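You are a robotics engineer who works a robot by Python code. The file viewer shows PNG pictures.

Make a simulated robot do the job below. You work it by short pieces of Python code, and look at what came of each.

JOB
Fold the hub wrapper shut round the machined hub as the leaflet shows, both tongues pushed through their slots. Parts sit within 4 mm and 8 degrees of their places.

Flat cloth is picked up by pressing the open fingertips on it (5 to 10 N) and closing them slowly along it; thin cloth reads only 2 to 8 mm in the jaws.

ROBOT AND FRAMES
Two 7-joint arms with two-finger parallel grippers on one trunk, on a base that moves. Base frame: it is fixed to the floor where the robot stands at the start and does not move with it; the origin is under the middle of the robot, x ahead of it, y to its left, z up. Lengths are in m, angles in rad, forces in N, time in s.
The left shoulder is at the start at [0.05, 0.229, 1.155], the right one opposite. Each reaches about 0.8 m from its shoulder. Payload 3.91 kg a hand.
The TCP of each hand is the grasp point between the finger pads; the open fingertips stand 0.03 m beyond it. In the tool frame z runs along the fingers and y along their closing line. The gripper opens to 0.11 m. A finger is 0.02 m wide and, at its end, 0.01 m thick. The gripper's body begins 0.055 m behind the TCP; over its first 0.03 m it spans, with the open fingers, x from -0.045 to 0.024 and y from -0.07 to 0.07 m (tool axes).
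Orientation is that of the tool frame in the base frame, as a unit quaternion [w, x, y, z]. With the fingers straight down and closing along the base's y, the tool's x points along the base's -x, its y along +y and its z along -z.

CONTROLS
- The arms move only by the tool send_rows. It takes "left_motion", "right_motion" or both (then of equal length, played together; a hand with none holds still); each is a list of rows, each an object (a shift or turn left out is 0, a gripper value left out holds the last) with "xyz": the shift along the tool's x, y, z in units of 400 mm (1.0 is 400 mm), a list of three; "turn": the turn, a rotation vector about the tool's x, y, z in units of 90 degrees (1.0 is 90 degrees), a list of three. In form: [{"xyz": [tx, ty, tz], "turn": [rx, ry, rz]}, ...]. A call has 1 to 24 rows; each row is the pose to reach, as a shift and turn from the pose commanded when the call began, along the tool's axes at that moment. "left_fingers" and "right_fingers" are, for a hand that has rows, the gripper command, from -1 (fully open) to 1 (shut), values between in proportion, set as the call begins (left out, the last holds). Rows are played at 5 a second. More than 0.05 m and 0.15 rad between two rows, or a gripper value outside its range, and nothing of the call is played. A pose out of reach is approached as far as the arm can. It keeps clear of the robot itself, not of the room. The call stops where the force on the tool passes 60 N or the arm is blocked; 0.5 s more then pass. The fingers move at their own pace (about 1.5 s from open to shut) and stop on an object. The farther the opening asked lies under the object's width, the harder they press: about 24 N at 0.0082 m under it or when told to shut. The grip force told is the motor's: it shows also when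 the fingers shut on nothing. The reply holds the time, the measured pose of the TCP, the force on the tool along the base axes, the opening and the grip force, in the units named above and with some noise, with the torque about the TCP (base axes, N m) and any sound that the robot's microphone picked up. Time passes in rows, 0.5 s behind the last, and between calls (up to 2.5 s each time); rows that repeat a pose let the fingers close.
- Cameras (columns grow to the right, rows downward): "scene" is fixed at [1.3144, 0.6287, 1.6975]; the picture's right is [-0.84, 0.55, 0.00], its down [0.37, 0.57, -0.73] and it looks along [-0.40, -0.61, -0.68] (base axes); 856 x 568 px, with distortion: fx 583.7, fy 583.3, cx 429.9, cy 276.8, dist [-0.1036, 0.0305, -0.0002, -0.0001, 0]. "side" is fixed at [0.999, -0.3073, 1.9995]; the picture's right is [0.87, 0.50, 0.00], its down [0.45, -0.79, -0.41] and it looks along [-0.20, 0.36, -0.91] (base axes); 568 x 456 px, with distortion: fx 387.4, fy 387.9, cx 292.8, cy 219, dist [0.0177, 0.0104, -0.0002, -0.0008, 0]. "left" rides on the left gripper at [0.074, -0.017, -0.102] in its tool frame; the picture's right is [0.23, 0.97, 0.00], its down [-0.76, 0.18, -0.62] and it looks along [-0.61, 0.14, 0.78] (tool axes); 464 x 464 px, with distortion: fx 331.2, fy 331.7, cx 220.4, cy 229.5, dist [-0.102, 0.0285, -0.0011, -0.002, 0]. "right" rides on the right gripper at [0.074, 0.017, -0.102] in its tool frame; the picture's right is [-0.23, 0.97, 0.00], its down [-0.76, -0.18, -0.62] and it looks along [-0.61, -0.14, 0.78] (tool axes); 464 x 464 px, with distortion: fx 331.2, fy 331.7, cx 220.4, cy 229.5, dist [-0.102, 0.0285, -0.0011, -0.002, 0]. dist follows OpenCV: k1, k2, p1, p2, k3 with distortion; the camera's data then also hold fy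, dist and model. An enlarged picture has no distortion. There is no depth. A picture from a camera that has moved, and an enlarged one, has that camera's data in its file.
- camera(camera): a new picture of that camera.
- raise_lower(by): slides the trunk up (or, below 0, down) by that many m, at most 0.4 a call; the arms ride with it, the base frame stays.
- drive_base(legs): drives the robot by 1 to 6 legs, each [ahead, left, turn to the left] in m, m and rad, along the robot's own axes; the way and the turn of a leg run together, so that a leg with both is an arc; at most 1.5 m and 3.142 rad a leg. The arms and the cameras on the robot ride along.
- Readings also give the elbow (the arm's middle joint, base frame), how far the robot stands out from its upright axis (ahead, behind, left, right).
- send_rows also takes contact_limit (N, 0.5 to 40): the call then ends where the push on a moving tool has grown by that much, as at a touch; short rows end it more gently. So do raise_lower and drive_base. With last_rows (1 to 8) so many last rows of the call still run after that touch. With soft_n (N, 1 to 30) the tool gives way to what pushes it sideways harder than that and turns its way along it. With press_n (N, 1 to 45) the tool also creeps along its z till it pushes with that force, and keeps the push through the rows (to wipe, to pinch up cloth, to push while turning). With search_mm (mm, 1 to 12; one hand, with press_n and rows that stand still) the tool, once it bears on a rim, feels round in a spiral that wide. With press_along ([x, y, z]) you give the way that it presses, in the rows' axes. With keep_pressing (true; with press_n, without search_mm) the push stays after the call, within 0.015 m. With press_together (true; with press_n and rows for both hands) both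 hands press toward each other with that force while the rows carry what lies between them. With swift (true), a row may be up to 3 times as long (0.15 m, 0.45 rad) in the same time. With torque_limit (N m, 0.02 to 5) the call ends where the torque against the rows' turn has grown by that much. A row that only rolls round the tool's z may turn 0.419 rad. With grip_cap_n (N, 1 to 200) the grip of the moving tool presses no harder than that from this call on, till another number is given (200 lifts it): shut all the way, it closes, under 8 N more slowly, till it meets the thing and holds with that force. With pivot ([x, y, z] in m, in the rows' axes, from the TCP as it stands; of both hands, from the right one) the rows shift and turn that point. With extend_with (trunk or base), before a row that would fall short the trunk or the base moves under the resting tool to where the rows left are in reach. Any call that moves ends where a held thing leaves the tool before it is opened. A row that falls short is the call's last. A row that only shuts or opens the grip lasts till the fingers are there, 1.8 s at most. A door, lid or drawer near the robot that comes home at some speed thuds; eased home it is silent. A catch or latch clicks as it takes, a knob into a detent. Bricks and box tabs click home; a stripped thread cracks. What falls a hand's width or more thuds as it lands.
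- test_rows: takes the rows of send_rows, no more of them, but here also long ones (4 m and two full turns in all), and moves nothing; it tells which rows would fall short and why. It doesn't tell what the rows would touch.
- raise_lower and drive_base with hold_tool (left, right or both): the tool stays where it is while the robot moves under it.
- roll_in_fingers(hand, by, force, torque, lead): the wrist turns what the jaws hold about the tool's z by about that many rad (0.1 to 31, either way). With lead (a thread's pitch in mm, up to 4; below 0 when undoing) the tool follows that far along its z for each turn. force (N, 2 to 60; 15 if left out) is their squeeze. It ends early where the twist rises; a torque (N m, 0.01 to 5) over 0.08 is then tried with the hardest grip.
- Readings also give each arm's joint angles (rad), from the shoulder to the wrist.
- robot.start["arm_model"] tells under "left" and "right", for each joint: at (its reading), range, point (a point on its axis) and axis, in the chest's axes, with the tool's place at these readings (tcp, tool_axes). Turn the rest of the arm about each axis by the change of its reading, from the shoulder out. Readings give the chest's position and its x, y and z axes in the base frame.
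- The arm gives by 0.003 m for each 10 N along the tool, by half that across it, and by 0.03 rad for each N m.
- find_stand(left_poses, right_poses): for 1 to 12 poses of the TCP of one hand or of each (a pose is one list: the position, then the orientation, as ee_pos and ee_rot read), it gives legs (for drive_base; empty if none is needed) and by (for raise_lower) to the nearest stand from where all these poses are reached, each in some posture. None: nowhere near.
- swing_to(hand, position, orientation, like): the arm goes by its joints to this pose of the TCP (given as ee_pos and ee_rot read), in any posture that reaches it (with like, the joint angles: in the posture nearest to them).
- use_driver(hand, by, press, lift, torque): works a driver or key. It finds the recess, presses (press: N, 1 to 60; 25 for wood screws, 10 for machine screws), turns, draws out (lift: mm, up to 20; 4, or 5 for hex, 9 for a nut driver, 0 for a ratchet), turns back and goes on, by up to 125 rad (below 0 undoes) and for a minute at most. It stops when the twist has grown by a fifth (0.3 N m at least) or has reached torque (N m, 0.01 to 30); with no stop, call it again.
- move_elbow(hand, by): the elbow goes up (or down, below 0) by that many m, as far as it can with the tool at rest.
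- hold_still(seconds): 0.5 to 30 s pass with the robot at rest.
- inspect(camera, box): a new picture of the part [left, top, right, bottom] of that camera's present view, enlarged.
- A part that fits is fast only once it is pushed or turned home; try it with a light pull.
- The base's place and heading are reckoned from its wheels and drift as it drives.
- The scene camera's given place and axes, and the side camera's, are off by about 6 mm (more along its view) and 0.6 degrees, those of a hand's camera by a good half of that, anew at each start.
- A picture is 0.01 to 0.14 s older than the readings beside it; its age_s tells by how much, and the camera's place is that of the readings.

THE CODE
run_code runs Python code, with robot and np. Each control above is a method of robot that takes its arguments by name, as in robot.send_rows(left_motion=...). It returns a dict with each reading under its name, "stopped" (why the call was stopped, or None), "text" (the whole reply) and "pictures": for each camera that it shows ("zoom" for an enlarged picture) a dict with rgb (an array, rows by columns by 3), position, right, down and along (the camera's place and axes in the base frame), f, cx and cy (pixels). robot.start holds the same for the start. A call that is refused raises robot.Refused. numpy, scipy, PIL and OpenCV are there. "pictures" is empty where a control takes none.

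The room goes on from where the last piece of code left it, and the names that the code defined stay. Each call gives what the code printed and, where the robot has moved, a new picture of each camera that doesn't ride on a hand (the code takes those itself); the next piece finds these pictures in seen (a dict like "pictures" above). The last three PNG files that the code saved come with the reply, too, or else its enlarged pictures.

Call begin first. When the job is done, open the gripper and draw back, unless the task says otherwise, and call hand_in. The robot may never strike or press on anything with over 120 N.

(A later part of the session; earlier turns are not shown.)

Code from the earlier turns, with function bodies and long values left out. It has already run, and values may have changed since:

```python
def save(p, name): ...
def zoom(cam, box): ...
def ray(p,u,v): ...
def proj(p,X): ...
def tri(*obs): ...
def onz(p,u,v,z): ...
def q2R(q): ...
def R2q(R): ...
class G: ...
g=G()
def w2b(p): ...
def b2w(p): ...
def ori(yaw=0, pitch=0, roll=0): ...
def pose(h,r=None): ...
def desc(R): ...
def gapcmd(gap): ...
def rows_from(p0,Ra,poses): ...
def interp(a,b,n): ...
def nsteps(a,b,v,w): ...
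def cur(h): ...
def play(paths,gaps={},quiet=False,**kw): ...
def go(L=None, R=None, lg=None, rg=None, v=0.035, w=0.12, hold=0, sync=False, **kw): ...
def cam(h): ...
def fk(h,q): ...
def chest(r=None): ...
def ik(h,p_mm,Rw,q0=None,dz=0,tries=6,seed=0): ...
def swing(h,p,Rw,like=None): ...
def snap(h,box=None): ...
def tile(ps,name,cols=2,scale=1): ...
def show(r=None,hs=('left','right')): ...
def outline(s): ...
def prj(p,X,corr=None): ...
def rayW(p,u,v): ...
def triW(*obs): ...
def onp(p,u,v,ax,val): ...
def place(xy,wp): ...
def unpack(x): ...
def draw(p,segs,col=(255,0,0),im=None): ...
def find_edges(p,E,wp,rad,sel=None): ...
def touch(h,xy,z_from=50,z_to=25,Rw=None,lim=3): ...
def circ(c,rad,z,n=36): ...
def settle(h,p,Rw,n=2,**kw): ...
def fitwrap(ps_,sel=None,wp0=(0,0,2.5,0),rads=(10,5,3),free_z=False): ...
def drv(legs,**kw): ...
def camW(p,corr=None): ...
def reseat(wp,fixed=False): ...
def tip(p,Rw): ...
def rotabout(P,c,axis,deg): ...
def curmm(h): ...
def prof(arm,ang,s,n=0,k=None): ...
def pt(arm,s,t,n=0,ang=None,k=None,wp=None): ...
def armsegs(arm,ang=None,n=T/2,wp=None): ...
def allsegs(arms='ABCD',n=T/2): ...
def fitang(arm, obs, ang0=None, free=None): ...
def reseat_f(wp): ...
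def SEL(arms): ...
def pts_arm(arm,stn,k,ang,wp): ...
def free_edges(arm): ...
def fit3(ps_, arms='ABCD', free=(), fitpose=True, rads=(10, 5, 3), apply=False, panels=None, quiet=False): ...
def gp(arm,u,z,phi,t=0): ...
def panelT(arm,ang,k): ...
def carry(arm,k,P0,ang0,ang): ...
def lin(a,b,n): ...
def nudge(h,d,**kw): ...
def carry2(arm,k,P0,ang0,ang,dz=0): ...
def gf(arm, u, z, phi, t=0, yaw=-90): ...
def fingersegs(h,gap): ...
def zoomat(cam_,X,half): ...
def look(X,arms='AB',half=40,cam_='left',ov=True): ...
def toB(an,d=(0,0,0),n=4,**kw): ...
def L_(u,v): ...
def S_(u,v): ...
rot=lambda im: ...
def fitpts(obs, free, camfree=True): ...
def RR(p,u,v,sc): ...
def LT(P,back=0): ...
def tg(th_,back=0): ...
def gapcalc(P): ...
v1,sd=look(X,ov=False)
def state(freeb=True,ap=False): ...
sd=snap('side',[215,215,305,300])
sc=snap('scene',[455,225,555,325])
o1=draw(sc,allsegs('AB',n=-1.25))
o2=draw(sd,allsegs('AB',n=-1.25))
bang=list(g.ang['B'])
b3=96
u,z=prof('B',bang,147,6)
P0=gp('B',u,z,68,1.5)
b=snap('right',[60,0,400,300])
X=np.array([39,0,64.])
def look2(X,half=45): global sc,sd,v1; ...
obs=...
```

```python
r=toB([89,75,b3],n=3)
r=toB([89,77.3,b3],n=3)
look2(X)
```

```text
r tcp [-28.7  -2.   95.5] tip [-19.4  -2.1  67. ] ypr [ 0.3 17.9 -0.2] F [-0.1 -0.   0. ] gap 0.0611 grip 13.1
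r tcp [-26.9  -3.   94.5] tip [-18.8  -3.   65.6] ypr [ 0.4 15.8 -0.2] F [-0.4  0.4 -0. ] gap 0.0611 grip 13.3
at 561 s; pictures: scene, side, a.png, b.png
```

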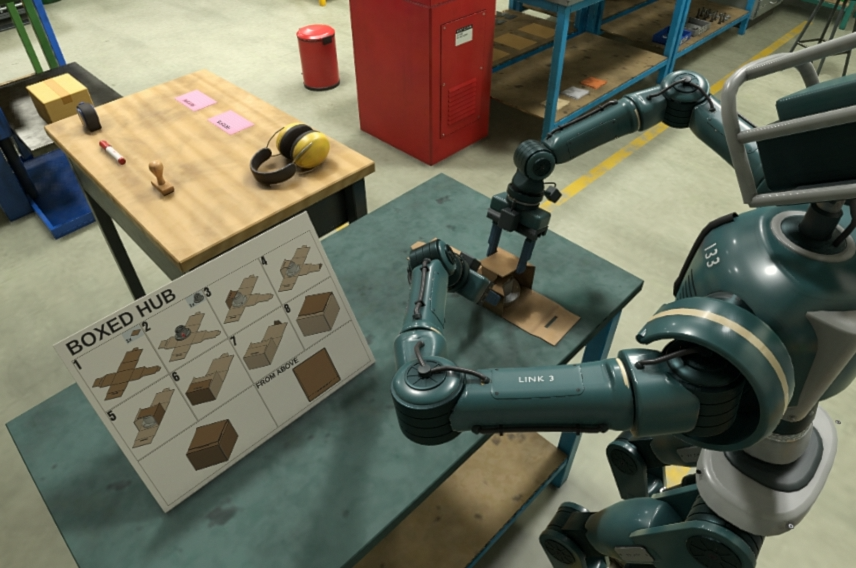

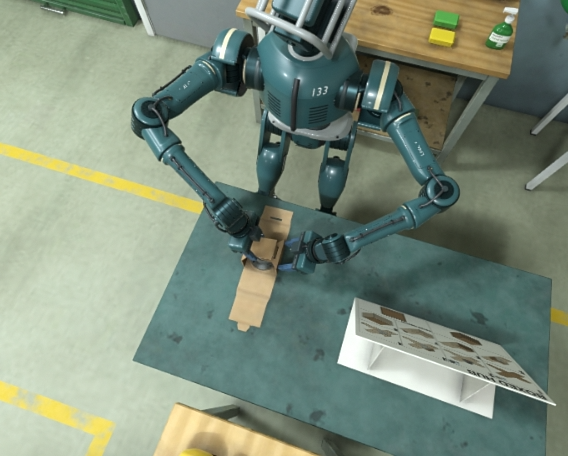

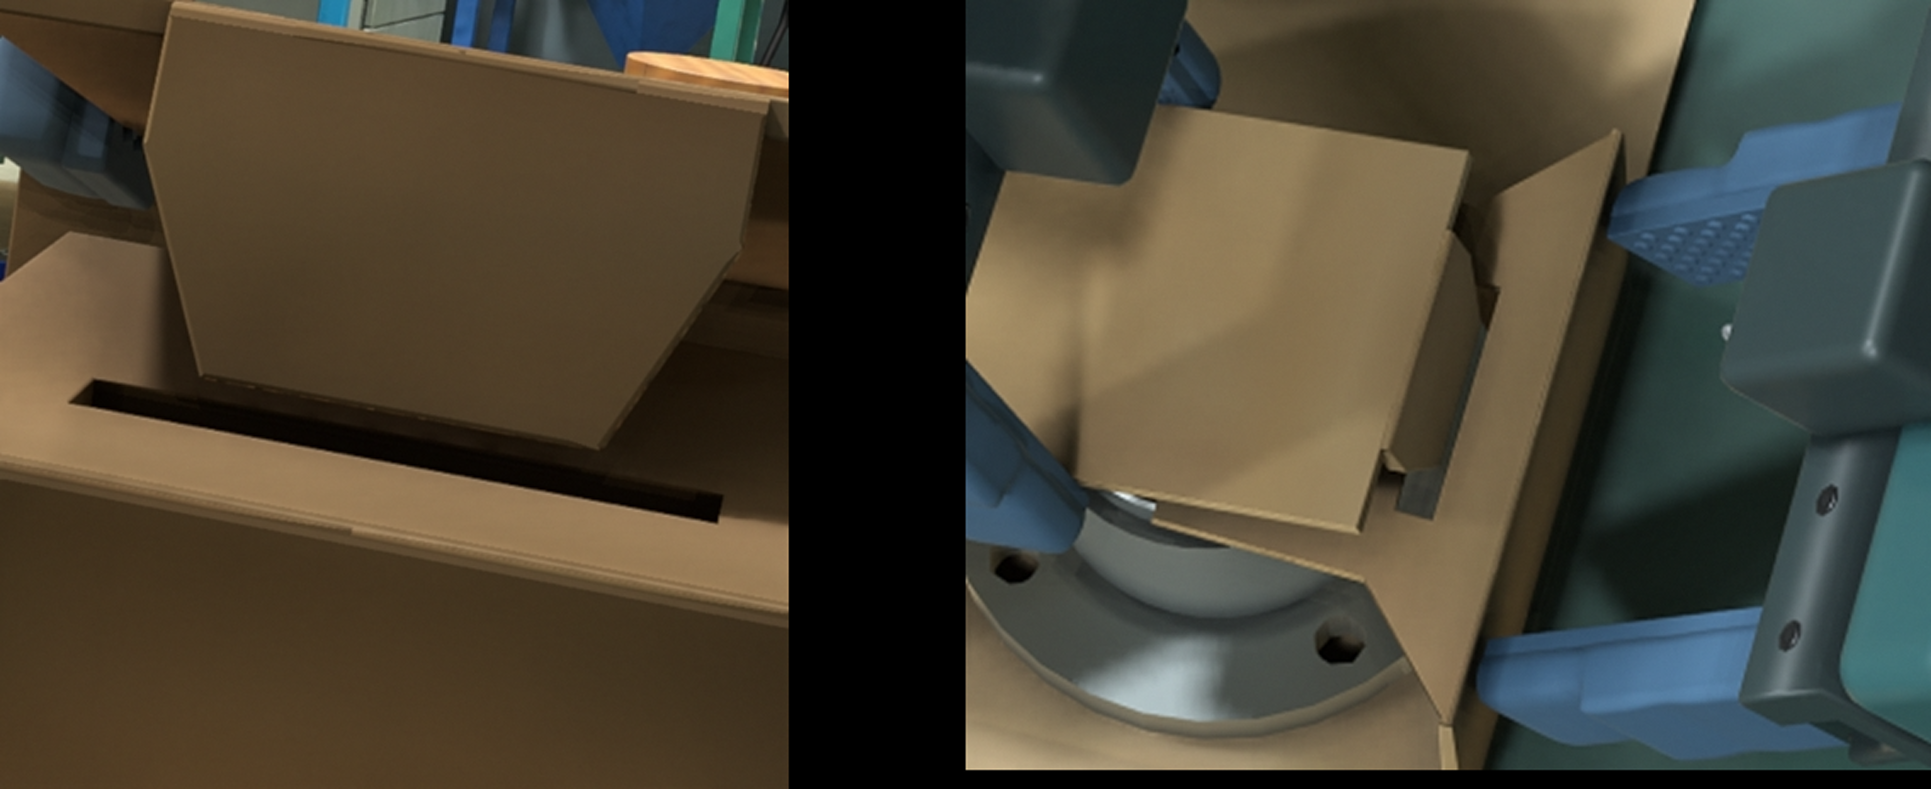

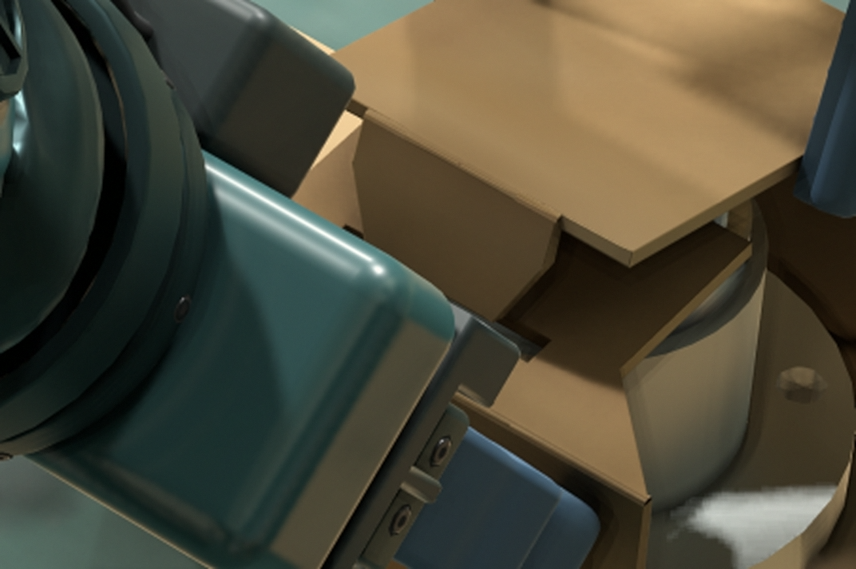

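```python
r=toB([88.3,79.5,b3],n=3)
r=toB([88.3,82.5,b3],n=4,contact_limit=4)
look2(X); sdd=state()
```

```text
r tcp [-27.5  -2.2  94.1] tip [-20.2  -2.3  65. ] ypr [ 0.2 14.  -0.2] F [-0.3  0.1 -0.4] gap 0.0611 grip 13.4
r tcp [-25.4  -1.4  92. ] tip [-19.6  -1.5  62.6] ypr [ 0.2 11.3 -0.2] F [-0.2  0.3 -0. ] gap 0.0611 grip 13.2
   wp [-0.9 -0.1  5.5] a1 90.2 b1 89.4
at 564 s; pictures: scene, side, a.png, b.png
```

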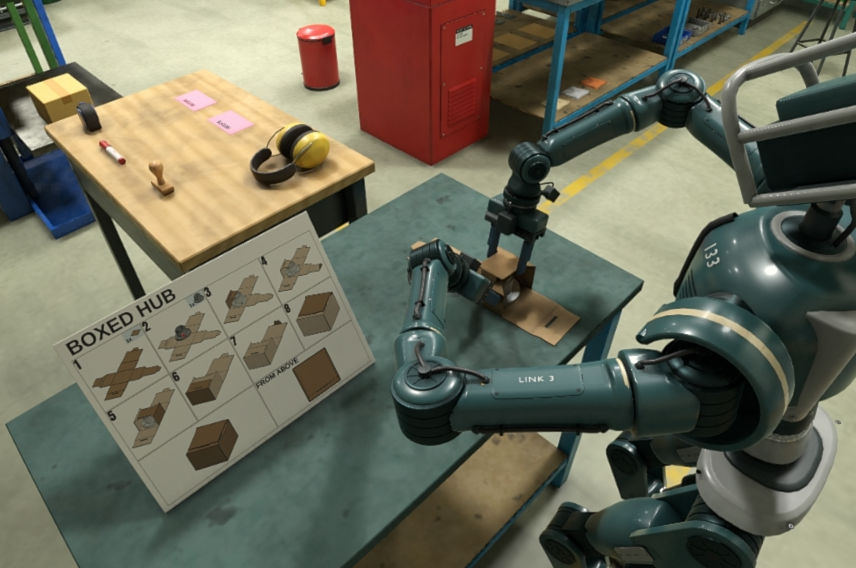

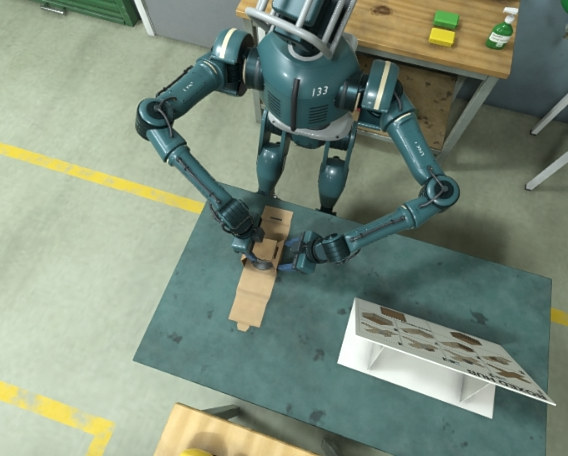

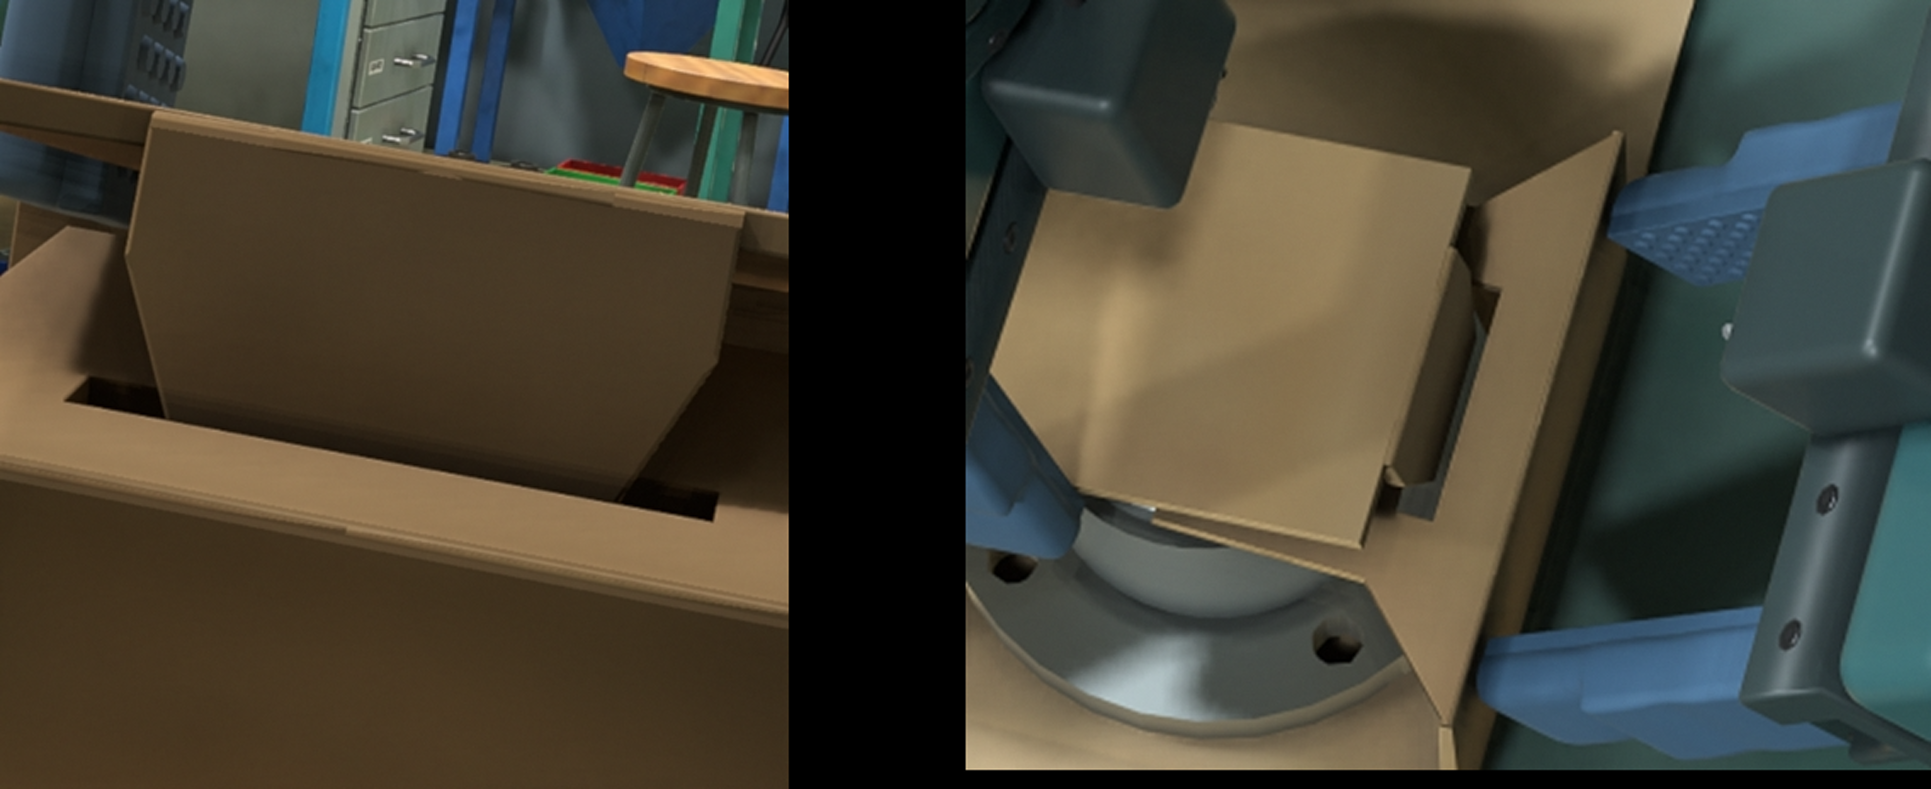

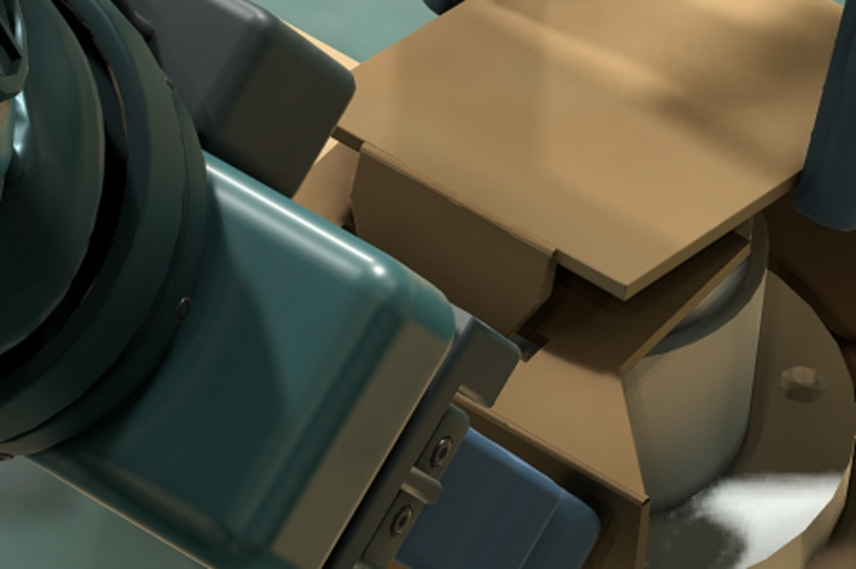

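```python
import inspect as _i
print(g.ang, g.cb, g.db, g.wp)
show()
```

```text
{'A': [np.float64(90.18523077257875), 84.00816146053496], 'B': [np.float64(89.41346301595102), 82.5, 96], 'C': [0, 0], 'D': [0, 0, 0]} [88.3, 82.5, 96] [0. 0. 0.] [-0.8579 -0.0847  5.5481]
l tcp [79.5 -1.  69.9] tip [60.3 -1.  46.9] ypr [-179.8   39.9   -0.2] F [ 0.5  0.2 -0.3] gap 0.0657 grip 0.0
r tcp [-25.4  -1.4  92. ] tip [-19.6  -1.5  62.6] ypr [ 0.2 11.3 -0.2] F [-0.2  0.3 -0. ] gap 0.0611 grip 13.2
at 564 s; pictures: none, as the robot has not moved
```

```python
X=pt('A',123.5,0)
print(X)
look2(X)
```

```text
[37.3214  0.1271 61.0054]
at 564 s; pictures: a.png, b.png
```

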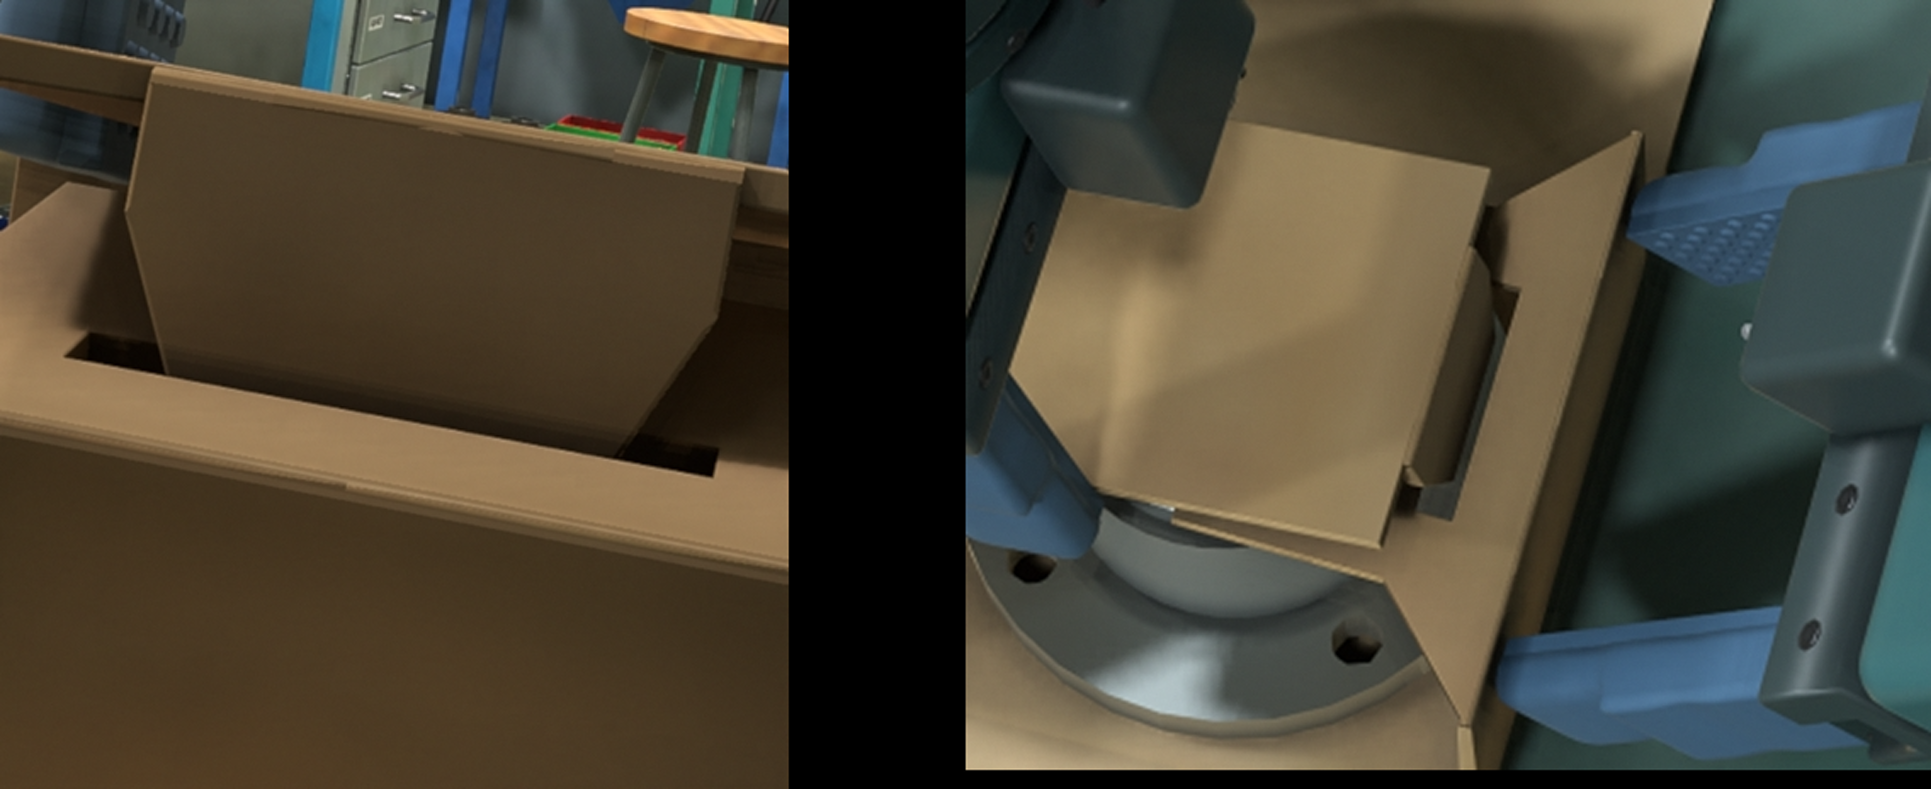

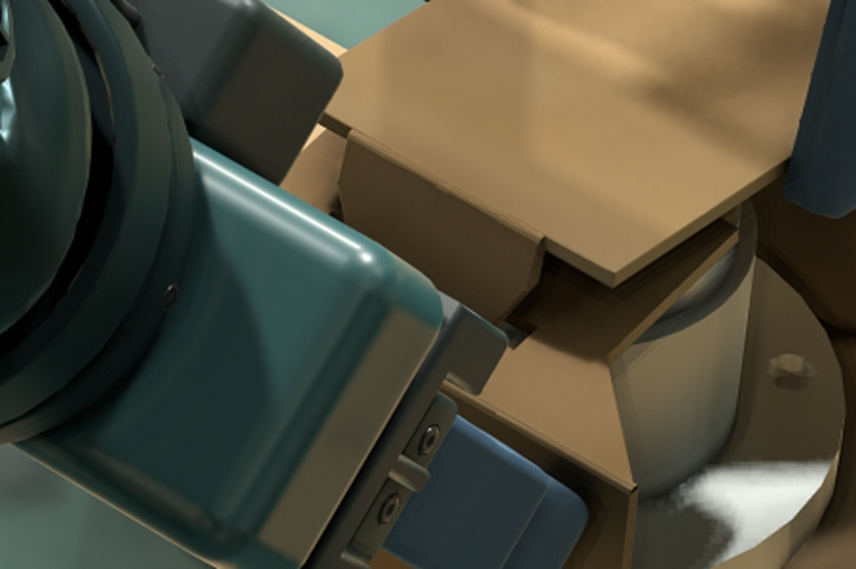

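```python
clicked=False
for b2 in [83.7,84.9,86.0,87.0]:
    r=toB([88.3,b2,96],n=2,contact_limit=4,quiet=True)
    ck='click' in r['text']
    print(b2,ck,r['stopped']); 
    if ck or r['stopped']:
        clicked=ck; print(r['text']); break
show()
look2(X)
```

```text
83.7 False None
84.9 False None
86.0 False None
87.0 False None
l tcp [79.5 -1.  69.9] tip [60.3 -1.  46.9] ypr [-179.8   39.9   -0.2] F [ 0.4  0.1 -0.1] gap 0.0657 grip 0.0
r tcp [-22.7  -2.1  90.1] tip [-19.2  -2.2  60.3] ypr [ 0.3  6.8 -0.1] F [-0.   0.5  0. ] gap 0.0611 grip 13.0
at 569 s; pictures: scene, side, a.png, b.png
```

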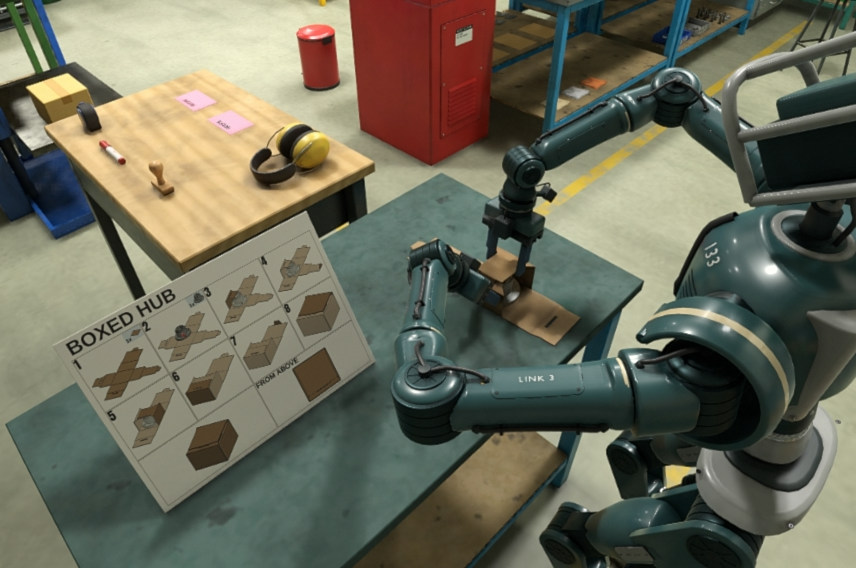

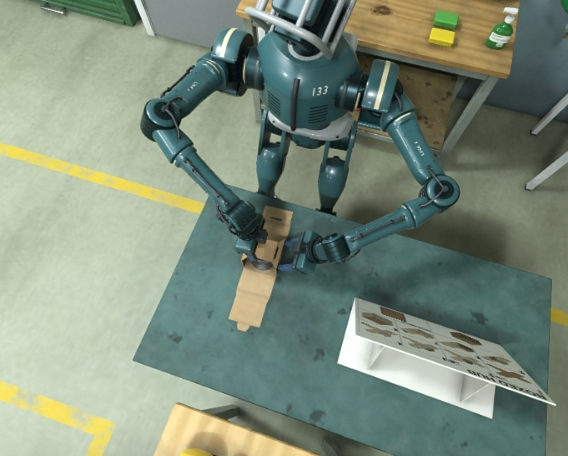

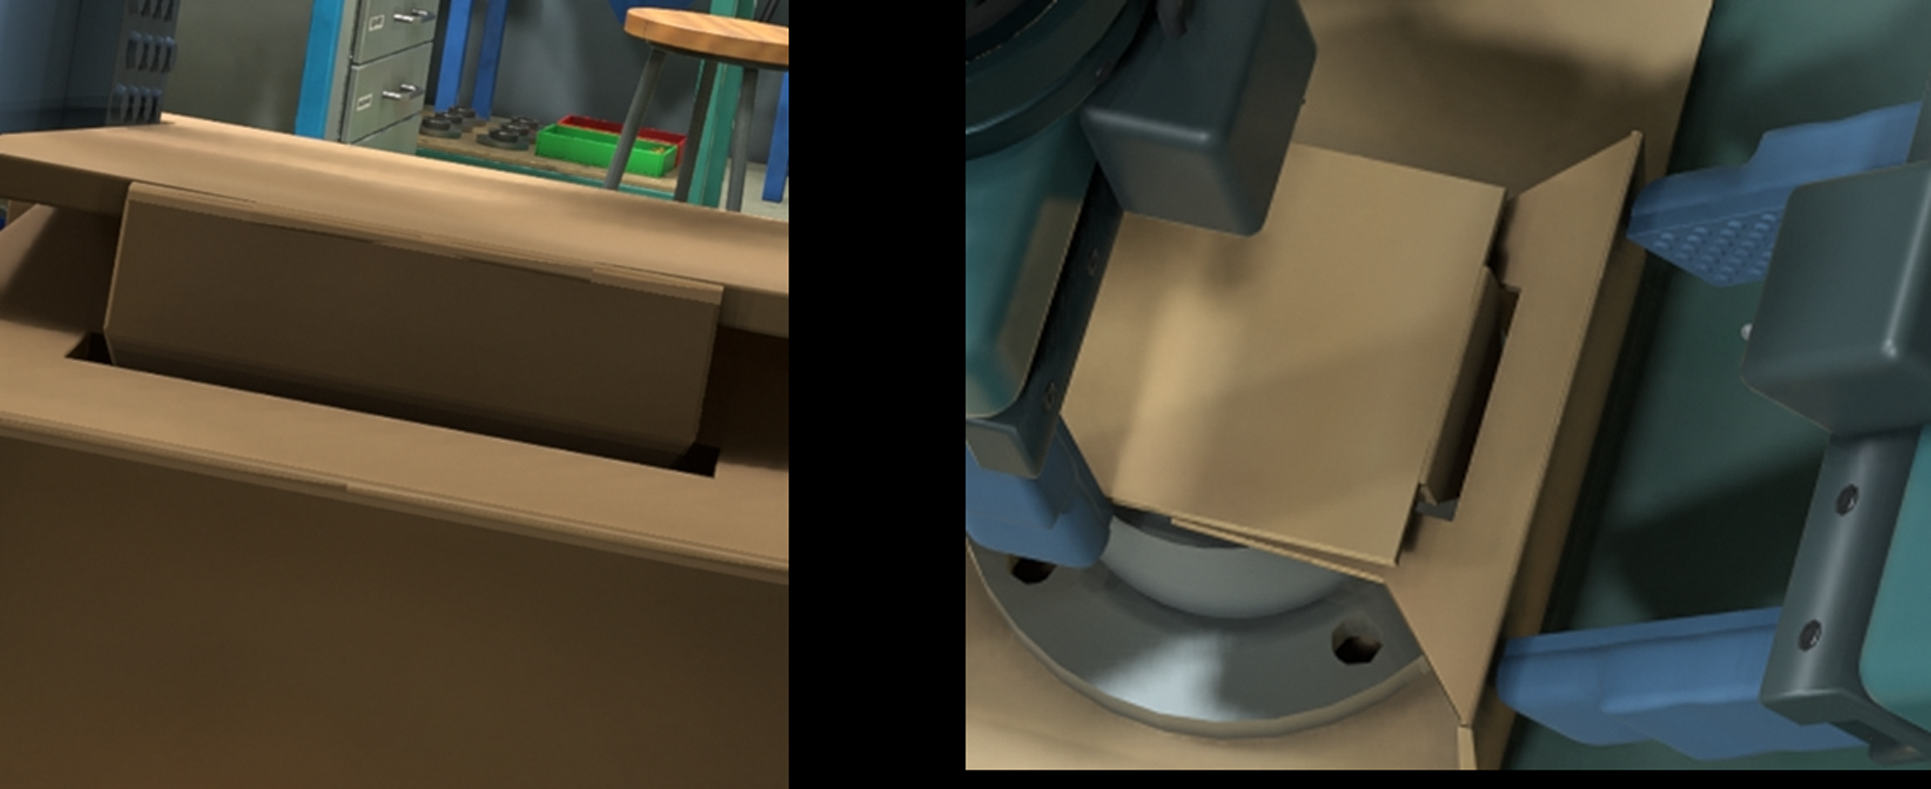

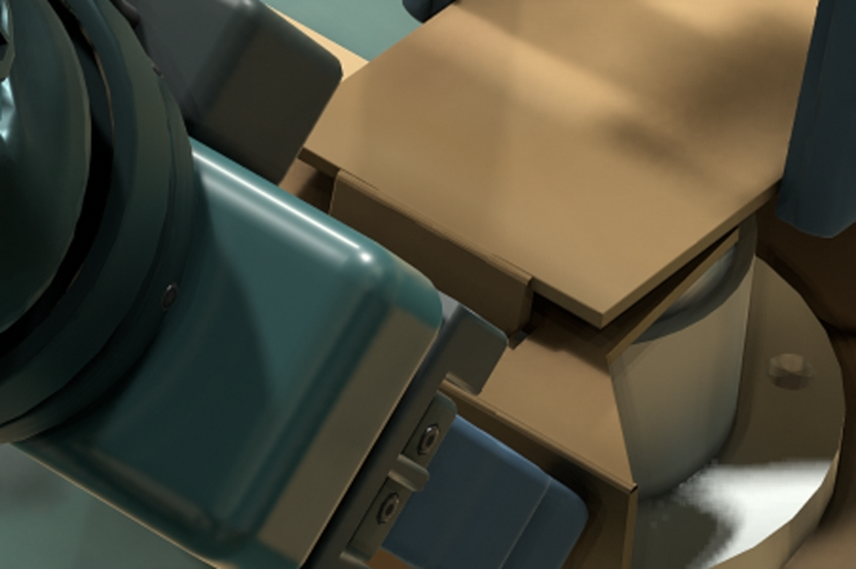

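```python
for b2 in [88.0,88.8,89.6,90.4,91.2,92.0]:
    r=toB([88.3,b2,96],n=2,contact_limit=4,quiet=True)
    ck='click' in r['text']
    print(b2,ck,r['stopped']); 
    if ck or r['stopped']:
        clicked=ck; print(r['text']); break
show()
look2(X)
```

```text
88.0 False None
88.8 False None
89.6 True None
time_s: 572.3
left_ee_pos: [0.7923, -0.0247, 0.9305]
left_ee_rot: [0.039, 0.933, 0.111, -0.34]
left_force: [0.2, -0.5, 1.0]
left_mean force: [0.2, 0.06, 0.2]
left_moment: [0.0, 0.01, -0.02]
left_finger_gap: 0.0657
left_grip_force: 0.1
left_joint angles: [1.384, 0.756, -1.585, 1.641, 1.937, -0.92, -0.859]
left_elbow: [1.0859, 0.2463, 1.1185]
right_ee_pos: [0.6948, -0.049, 0.9489]
right_ee_rot: [0.035, -0.118, 0.992, 0.002]
right_force: [0.6, 0.6, 0.2]
right_mean force: [0.79, 0.39, 0.25]
right_moment: [-0.01, -0.09, -0.01]
right_finger_gap: 0.0611
right_grip_force: 13.6
right_joint angles: [1.85, 0.199, -2.051, 1.438, 1.953, -1.143, -0.501]
right_elbow: [0.411, 0.0363, 1.2407]
right joints allow a turn about the tool's z of: [3.84, -2.443]
trunk travel left (down, up): [-0.384, 0.119]
robot x, y, heading: [0.606, 0.4342, -1.357]
stands out: [0.548, 0.295, 0.49, 0.342]
chest position: [0.6051, 0.4348, 1.1633]
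chest axes: [[0.2126, -0.9771, -0.0001], [0.9771, 0.2126, -0.0001], [0.0001, 0.0, 1.0]]
heard: click
stops so far: 2
l tcp [79.5 -0.9 70. ] tip [60.2 -0.9 47. ] ypr [-179.8   40.    -0.2] F [0.2 0.  0.2] gap 0.0657 grip 0.1
r tcp [-20.9  -1.9  88.4] tip [-18.8  -2.1  58.5] ypr [ 0.2  4.  -0.2] F [0.9 0.2 0.2] gap 0.0611 grip 13.6
  >> heard: click
at 572 s; pictures: scene, side, a.png, b.png
```

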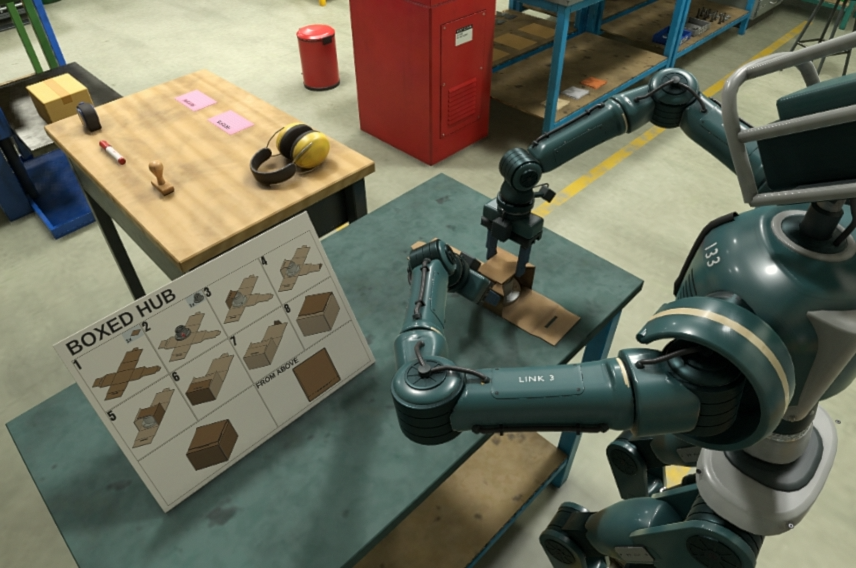

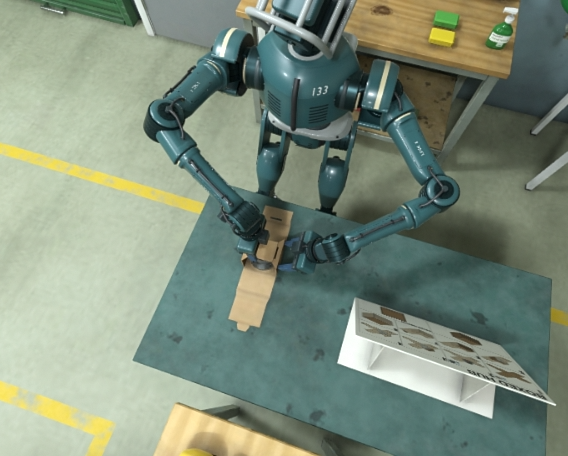

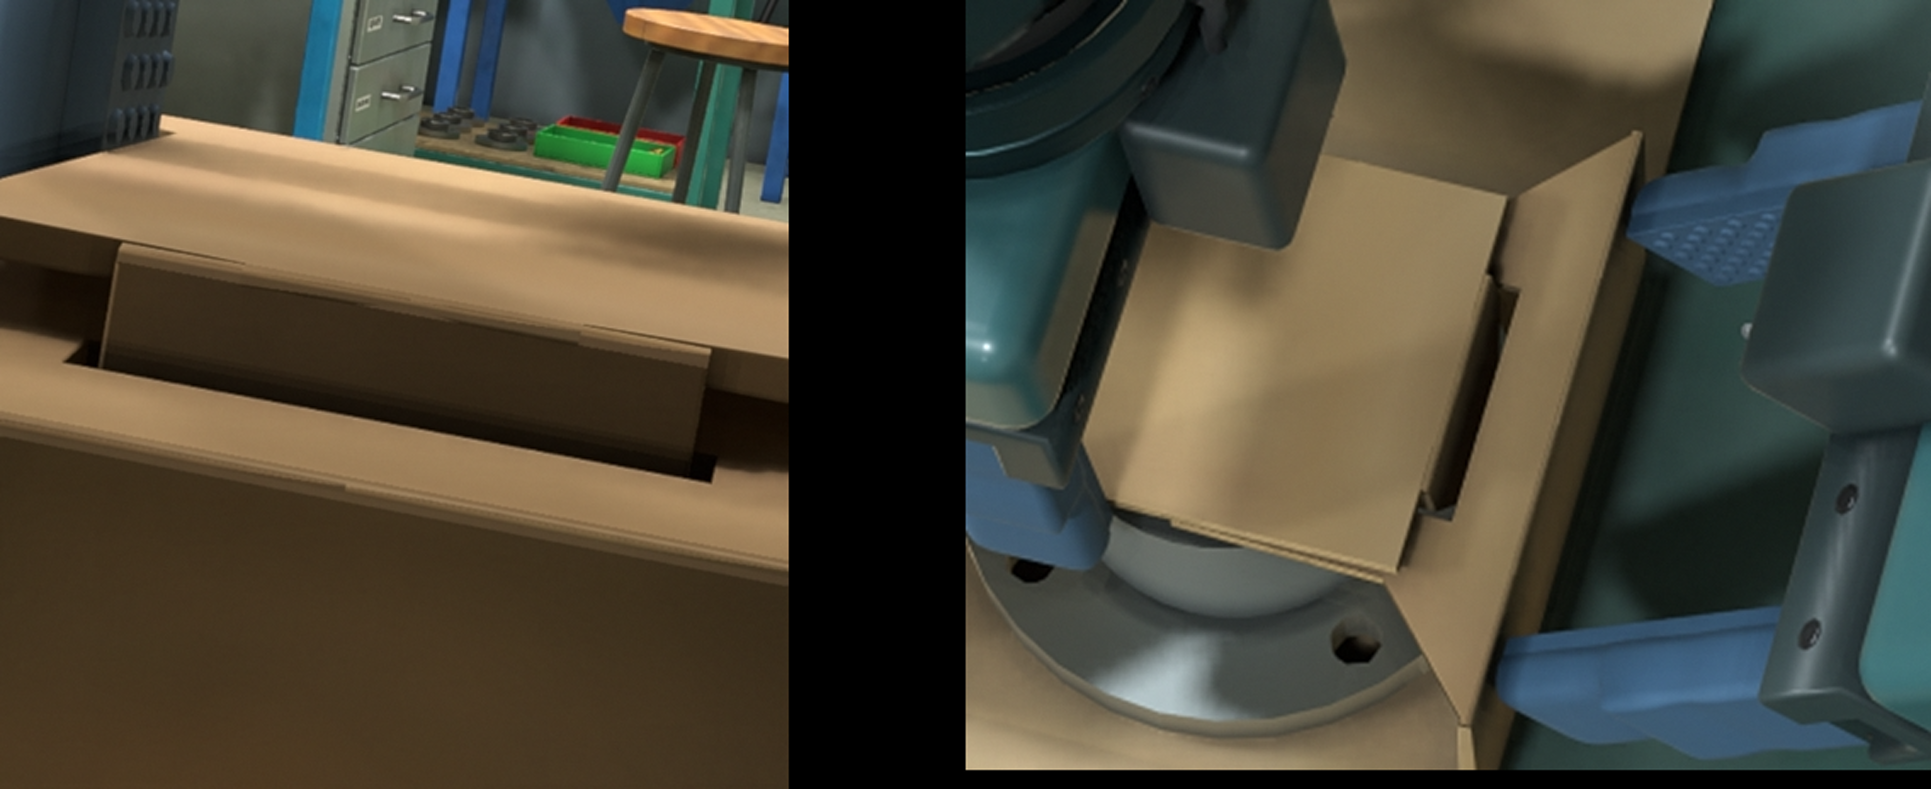

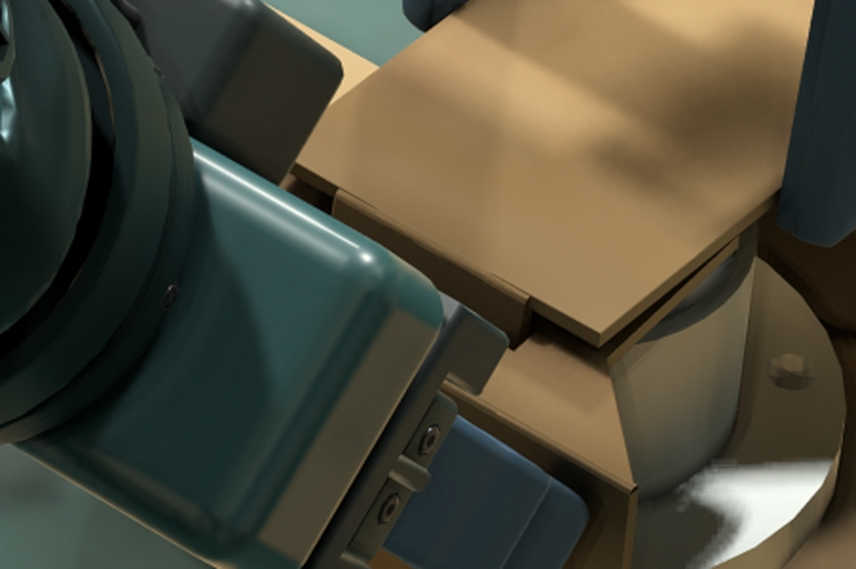

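```python
r=go(R=(None,None),rg=0.068,hold=3); r=go(R=(None,None),rg=0.085,hold=3)
p,Rw=curmm('right')
r=go(R=(p+[0,0,35],Rw),v=0.008,hold=1)
look2(X)
sd=state()
```

```text
r tcp [-20.9  -1.8  88.3] tip [-18.8  -2.   58.4] ypr [ 0.2  4.  -0.2] F [ 0.1  0.1 -0. ] gap 0.068 grip 0.1
r tcp [-20.9  -1.9  88.3] tip [-18.8  -2.1  58.4] ypr [ 0.2  4.  -0.2] F [ 0.1 -0.   0. ] gap 0.0849 grip 0.2
r tcp [-23.7  -0.4 122.9] tip [-21.6  -0.5  93. ] ypr [ 0.2  4.  -0.2] F [-0.6 -0.4 -0.3] gap 0.0849 grip 0.2
   wp [-1.  -0.1  4.8] a1 90.3 b1 89.4
at 577 s; pictures: scene, side, a.png, b.png
```

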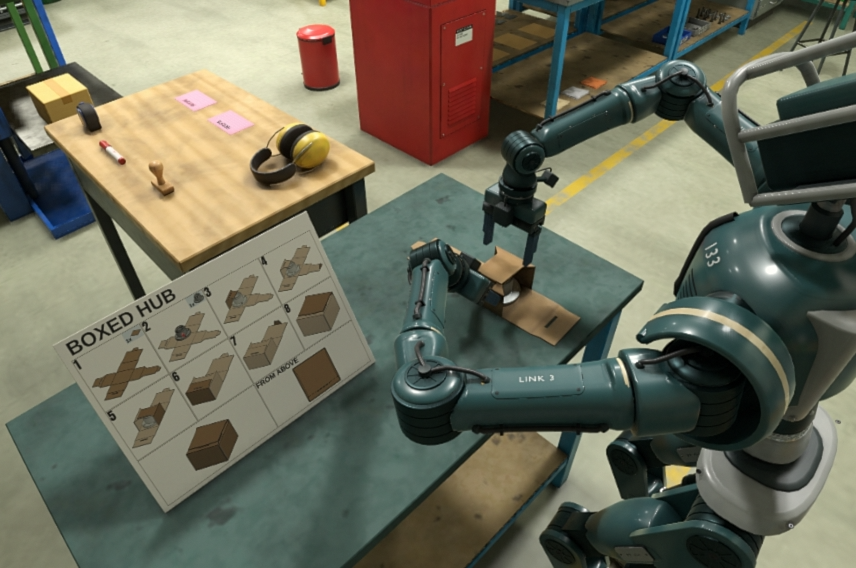

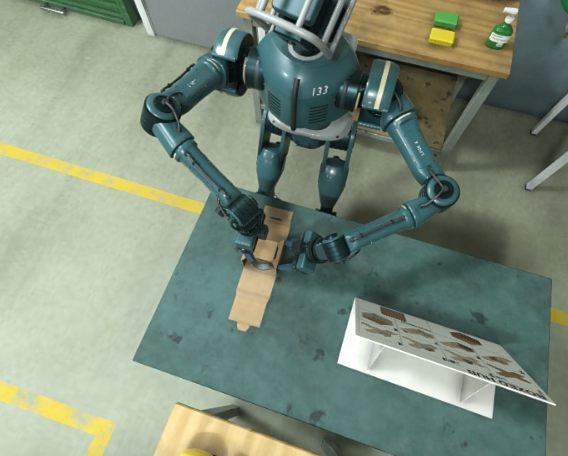

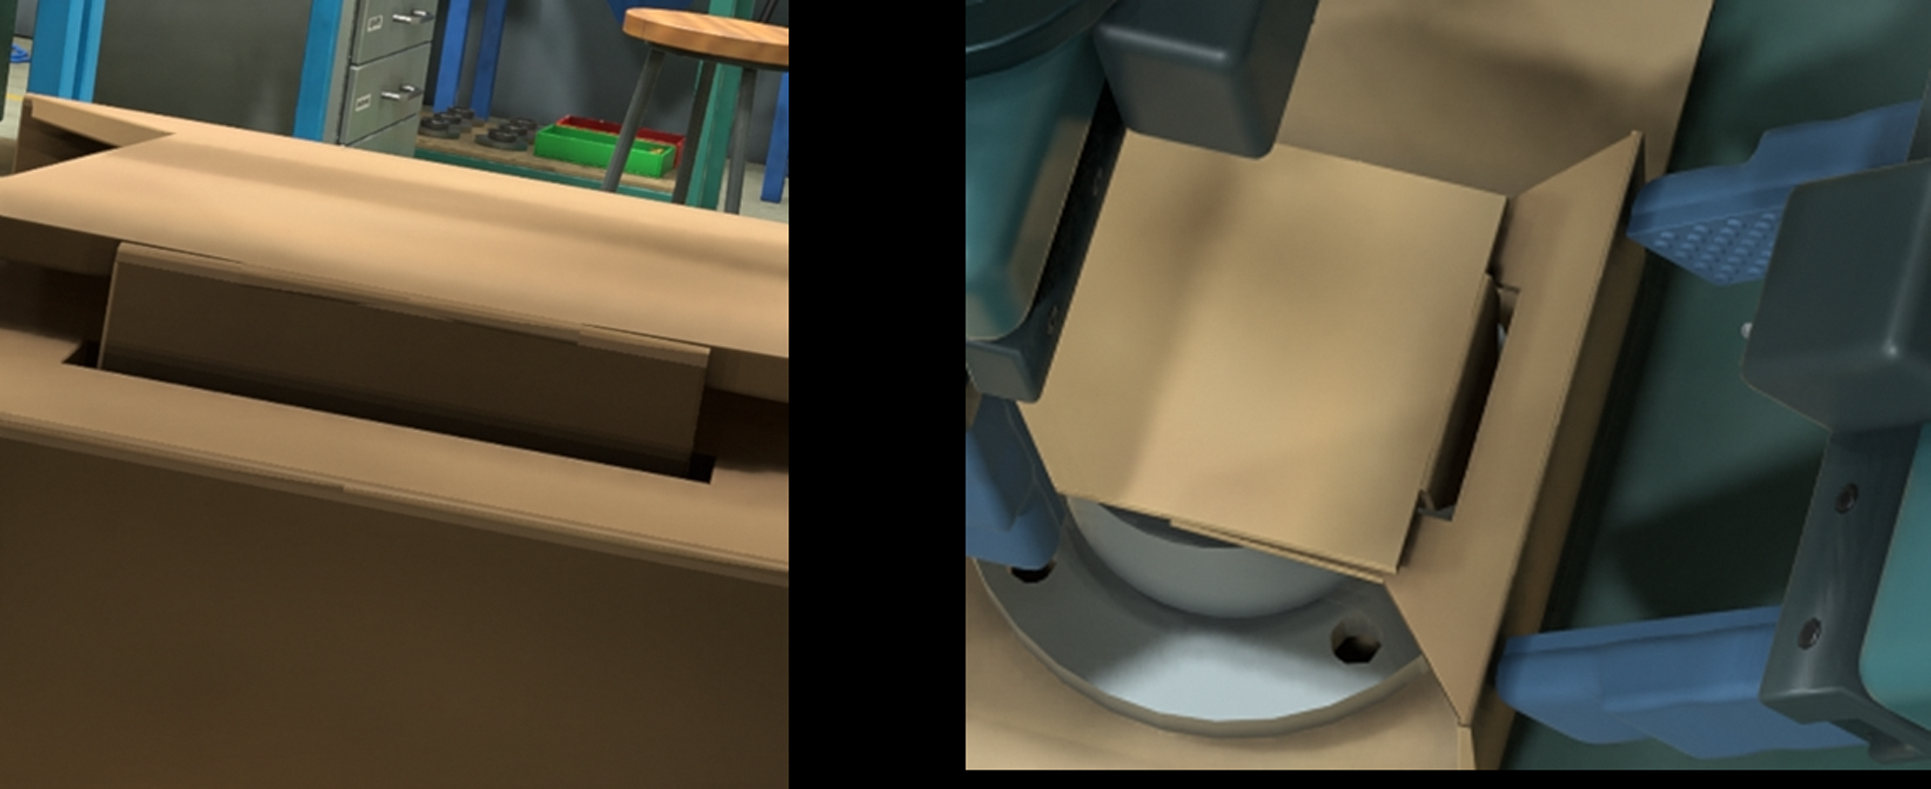

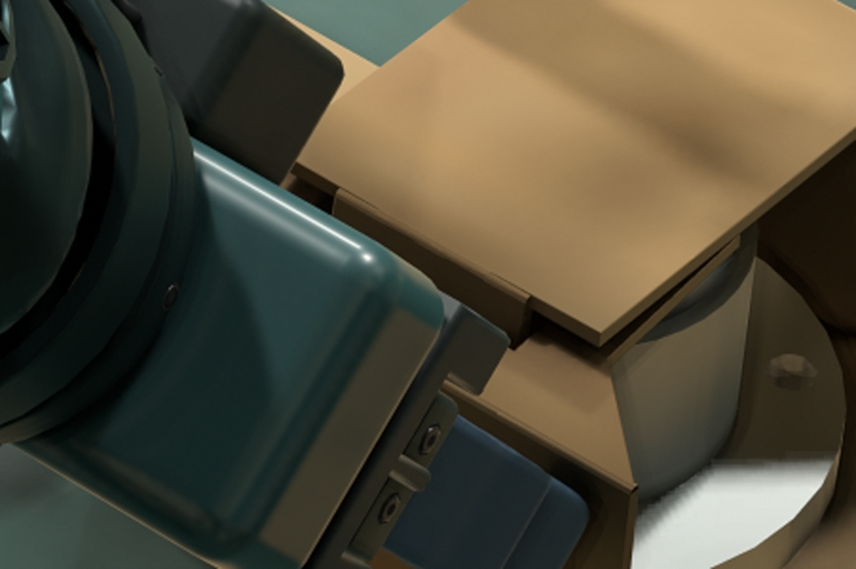

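```python
r=go(R=gp('B',-25,95,88),rg=0.0,hold=6)
r=go(R=gp('B',-25,74,88),v=0.01,hold=2)
for z in [70,68,66.5,65.3,64.5]:
    r=go(R=gp('B',-25,z,88),v=0.002,hold=3,contact_limit=7)
    if r['stopped']: break
look2(X)
```

```text
r tcp [ 22.3   0.7 127.6] tip [23.5  0.6 97.6] ypr [ 0.1  2.3 -0.3] F [-0.1 -0.1 -0.2] gap 0.0306 grip 0.1
r tcp [ 22.4   0.1 104.4] tip [23.5 -0.  74.4] ypr [ 0.1  2.2 -0.1] F [ 0.4  0.1 -0.5] gap 0.0001 grip 1.9
r tcp [ 22.8   0.3 100.3] tip [23.9  0.2 70.3] ypr [ 0.1  2.2 -0.1] F [ 0.   0.4 -0.2] gap 0.0001 grip 1.3
r tcp [23.1  0.1 98.5] tip [24.3 -0.  68.5] ypr [ 0.1  2.3 -0.3] F [ 0.3 -0.3  0.7] gap 0.0001 grip 1.7
  >> heard: click
r tcp [23.7  0.6 97.8] tip [24.9  0.5 67.8] ypr [ 0.1  2.3 -0.2] F [ 1.  -0.4  1.5] gap 0.0001 grip 1.5
r tcp [23.   0.3 96.4] tip [24.2  0.3 66.4] ypr [ 0.   2.3 -0.2] F [1.3 0.4 1.9] gap 0.0001 grip 1.6
r tcp [25.  -0.1 96.3] tip [26.2 -0.2 66.3] ypr [ 0.1  2.3 -0.3] F [ 1.  -0.1  1.5] gap 0.0001 grip 1.8
at 586 s; pictures: scene, side, a.png, b.png
```

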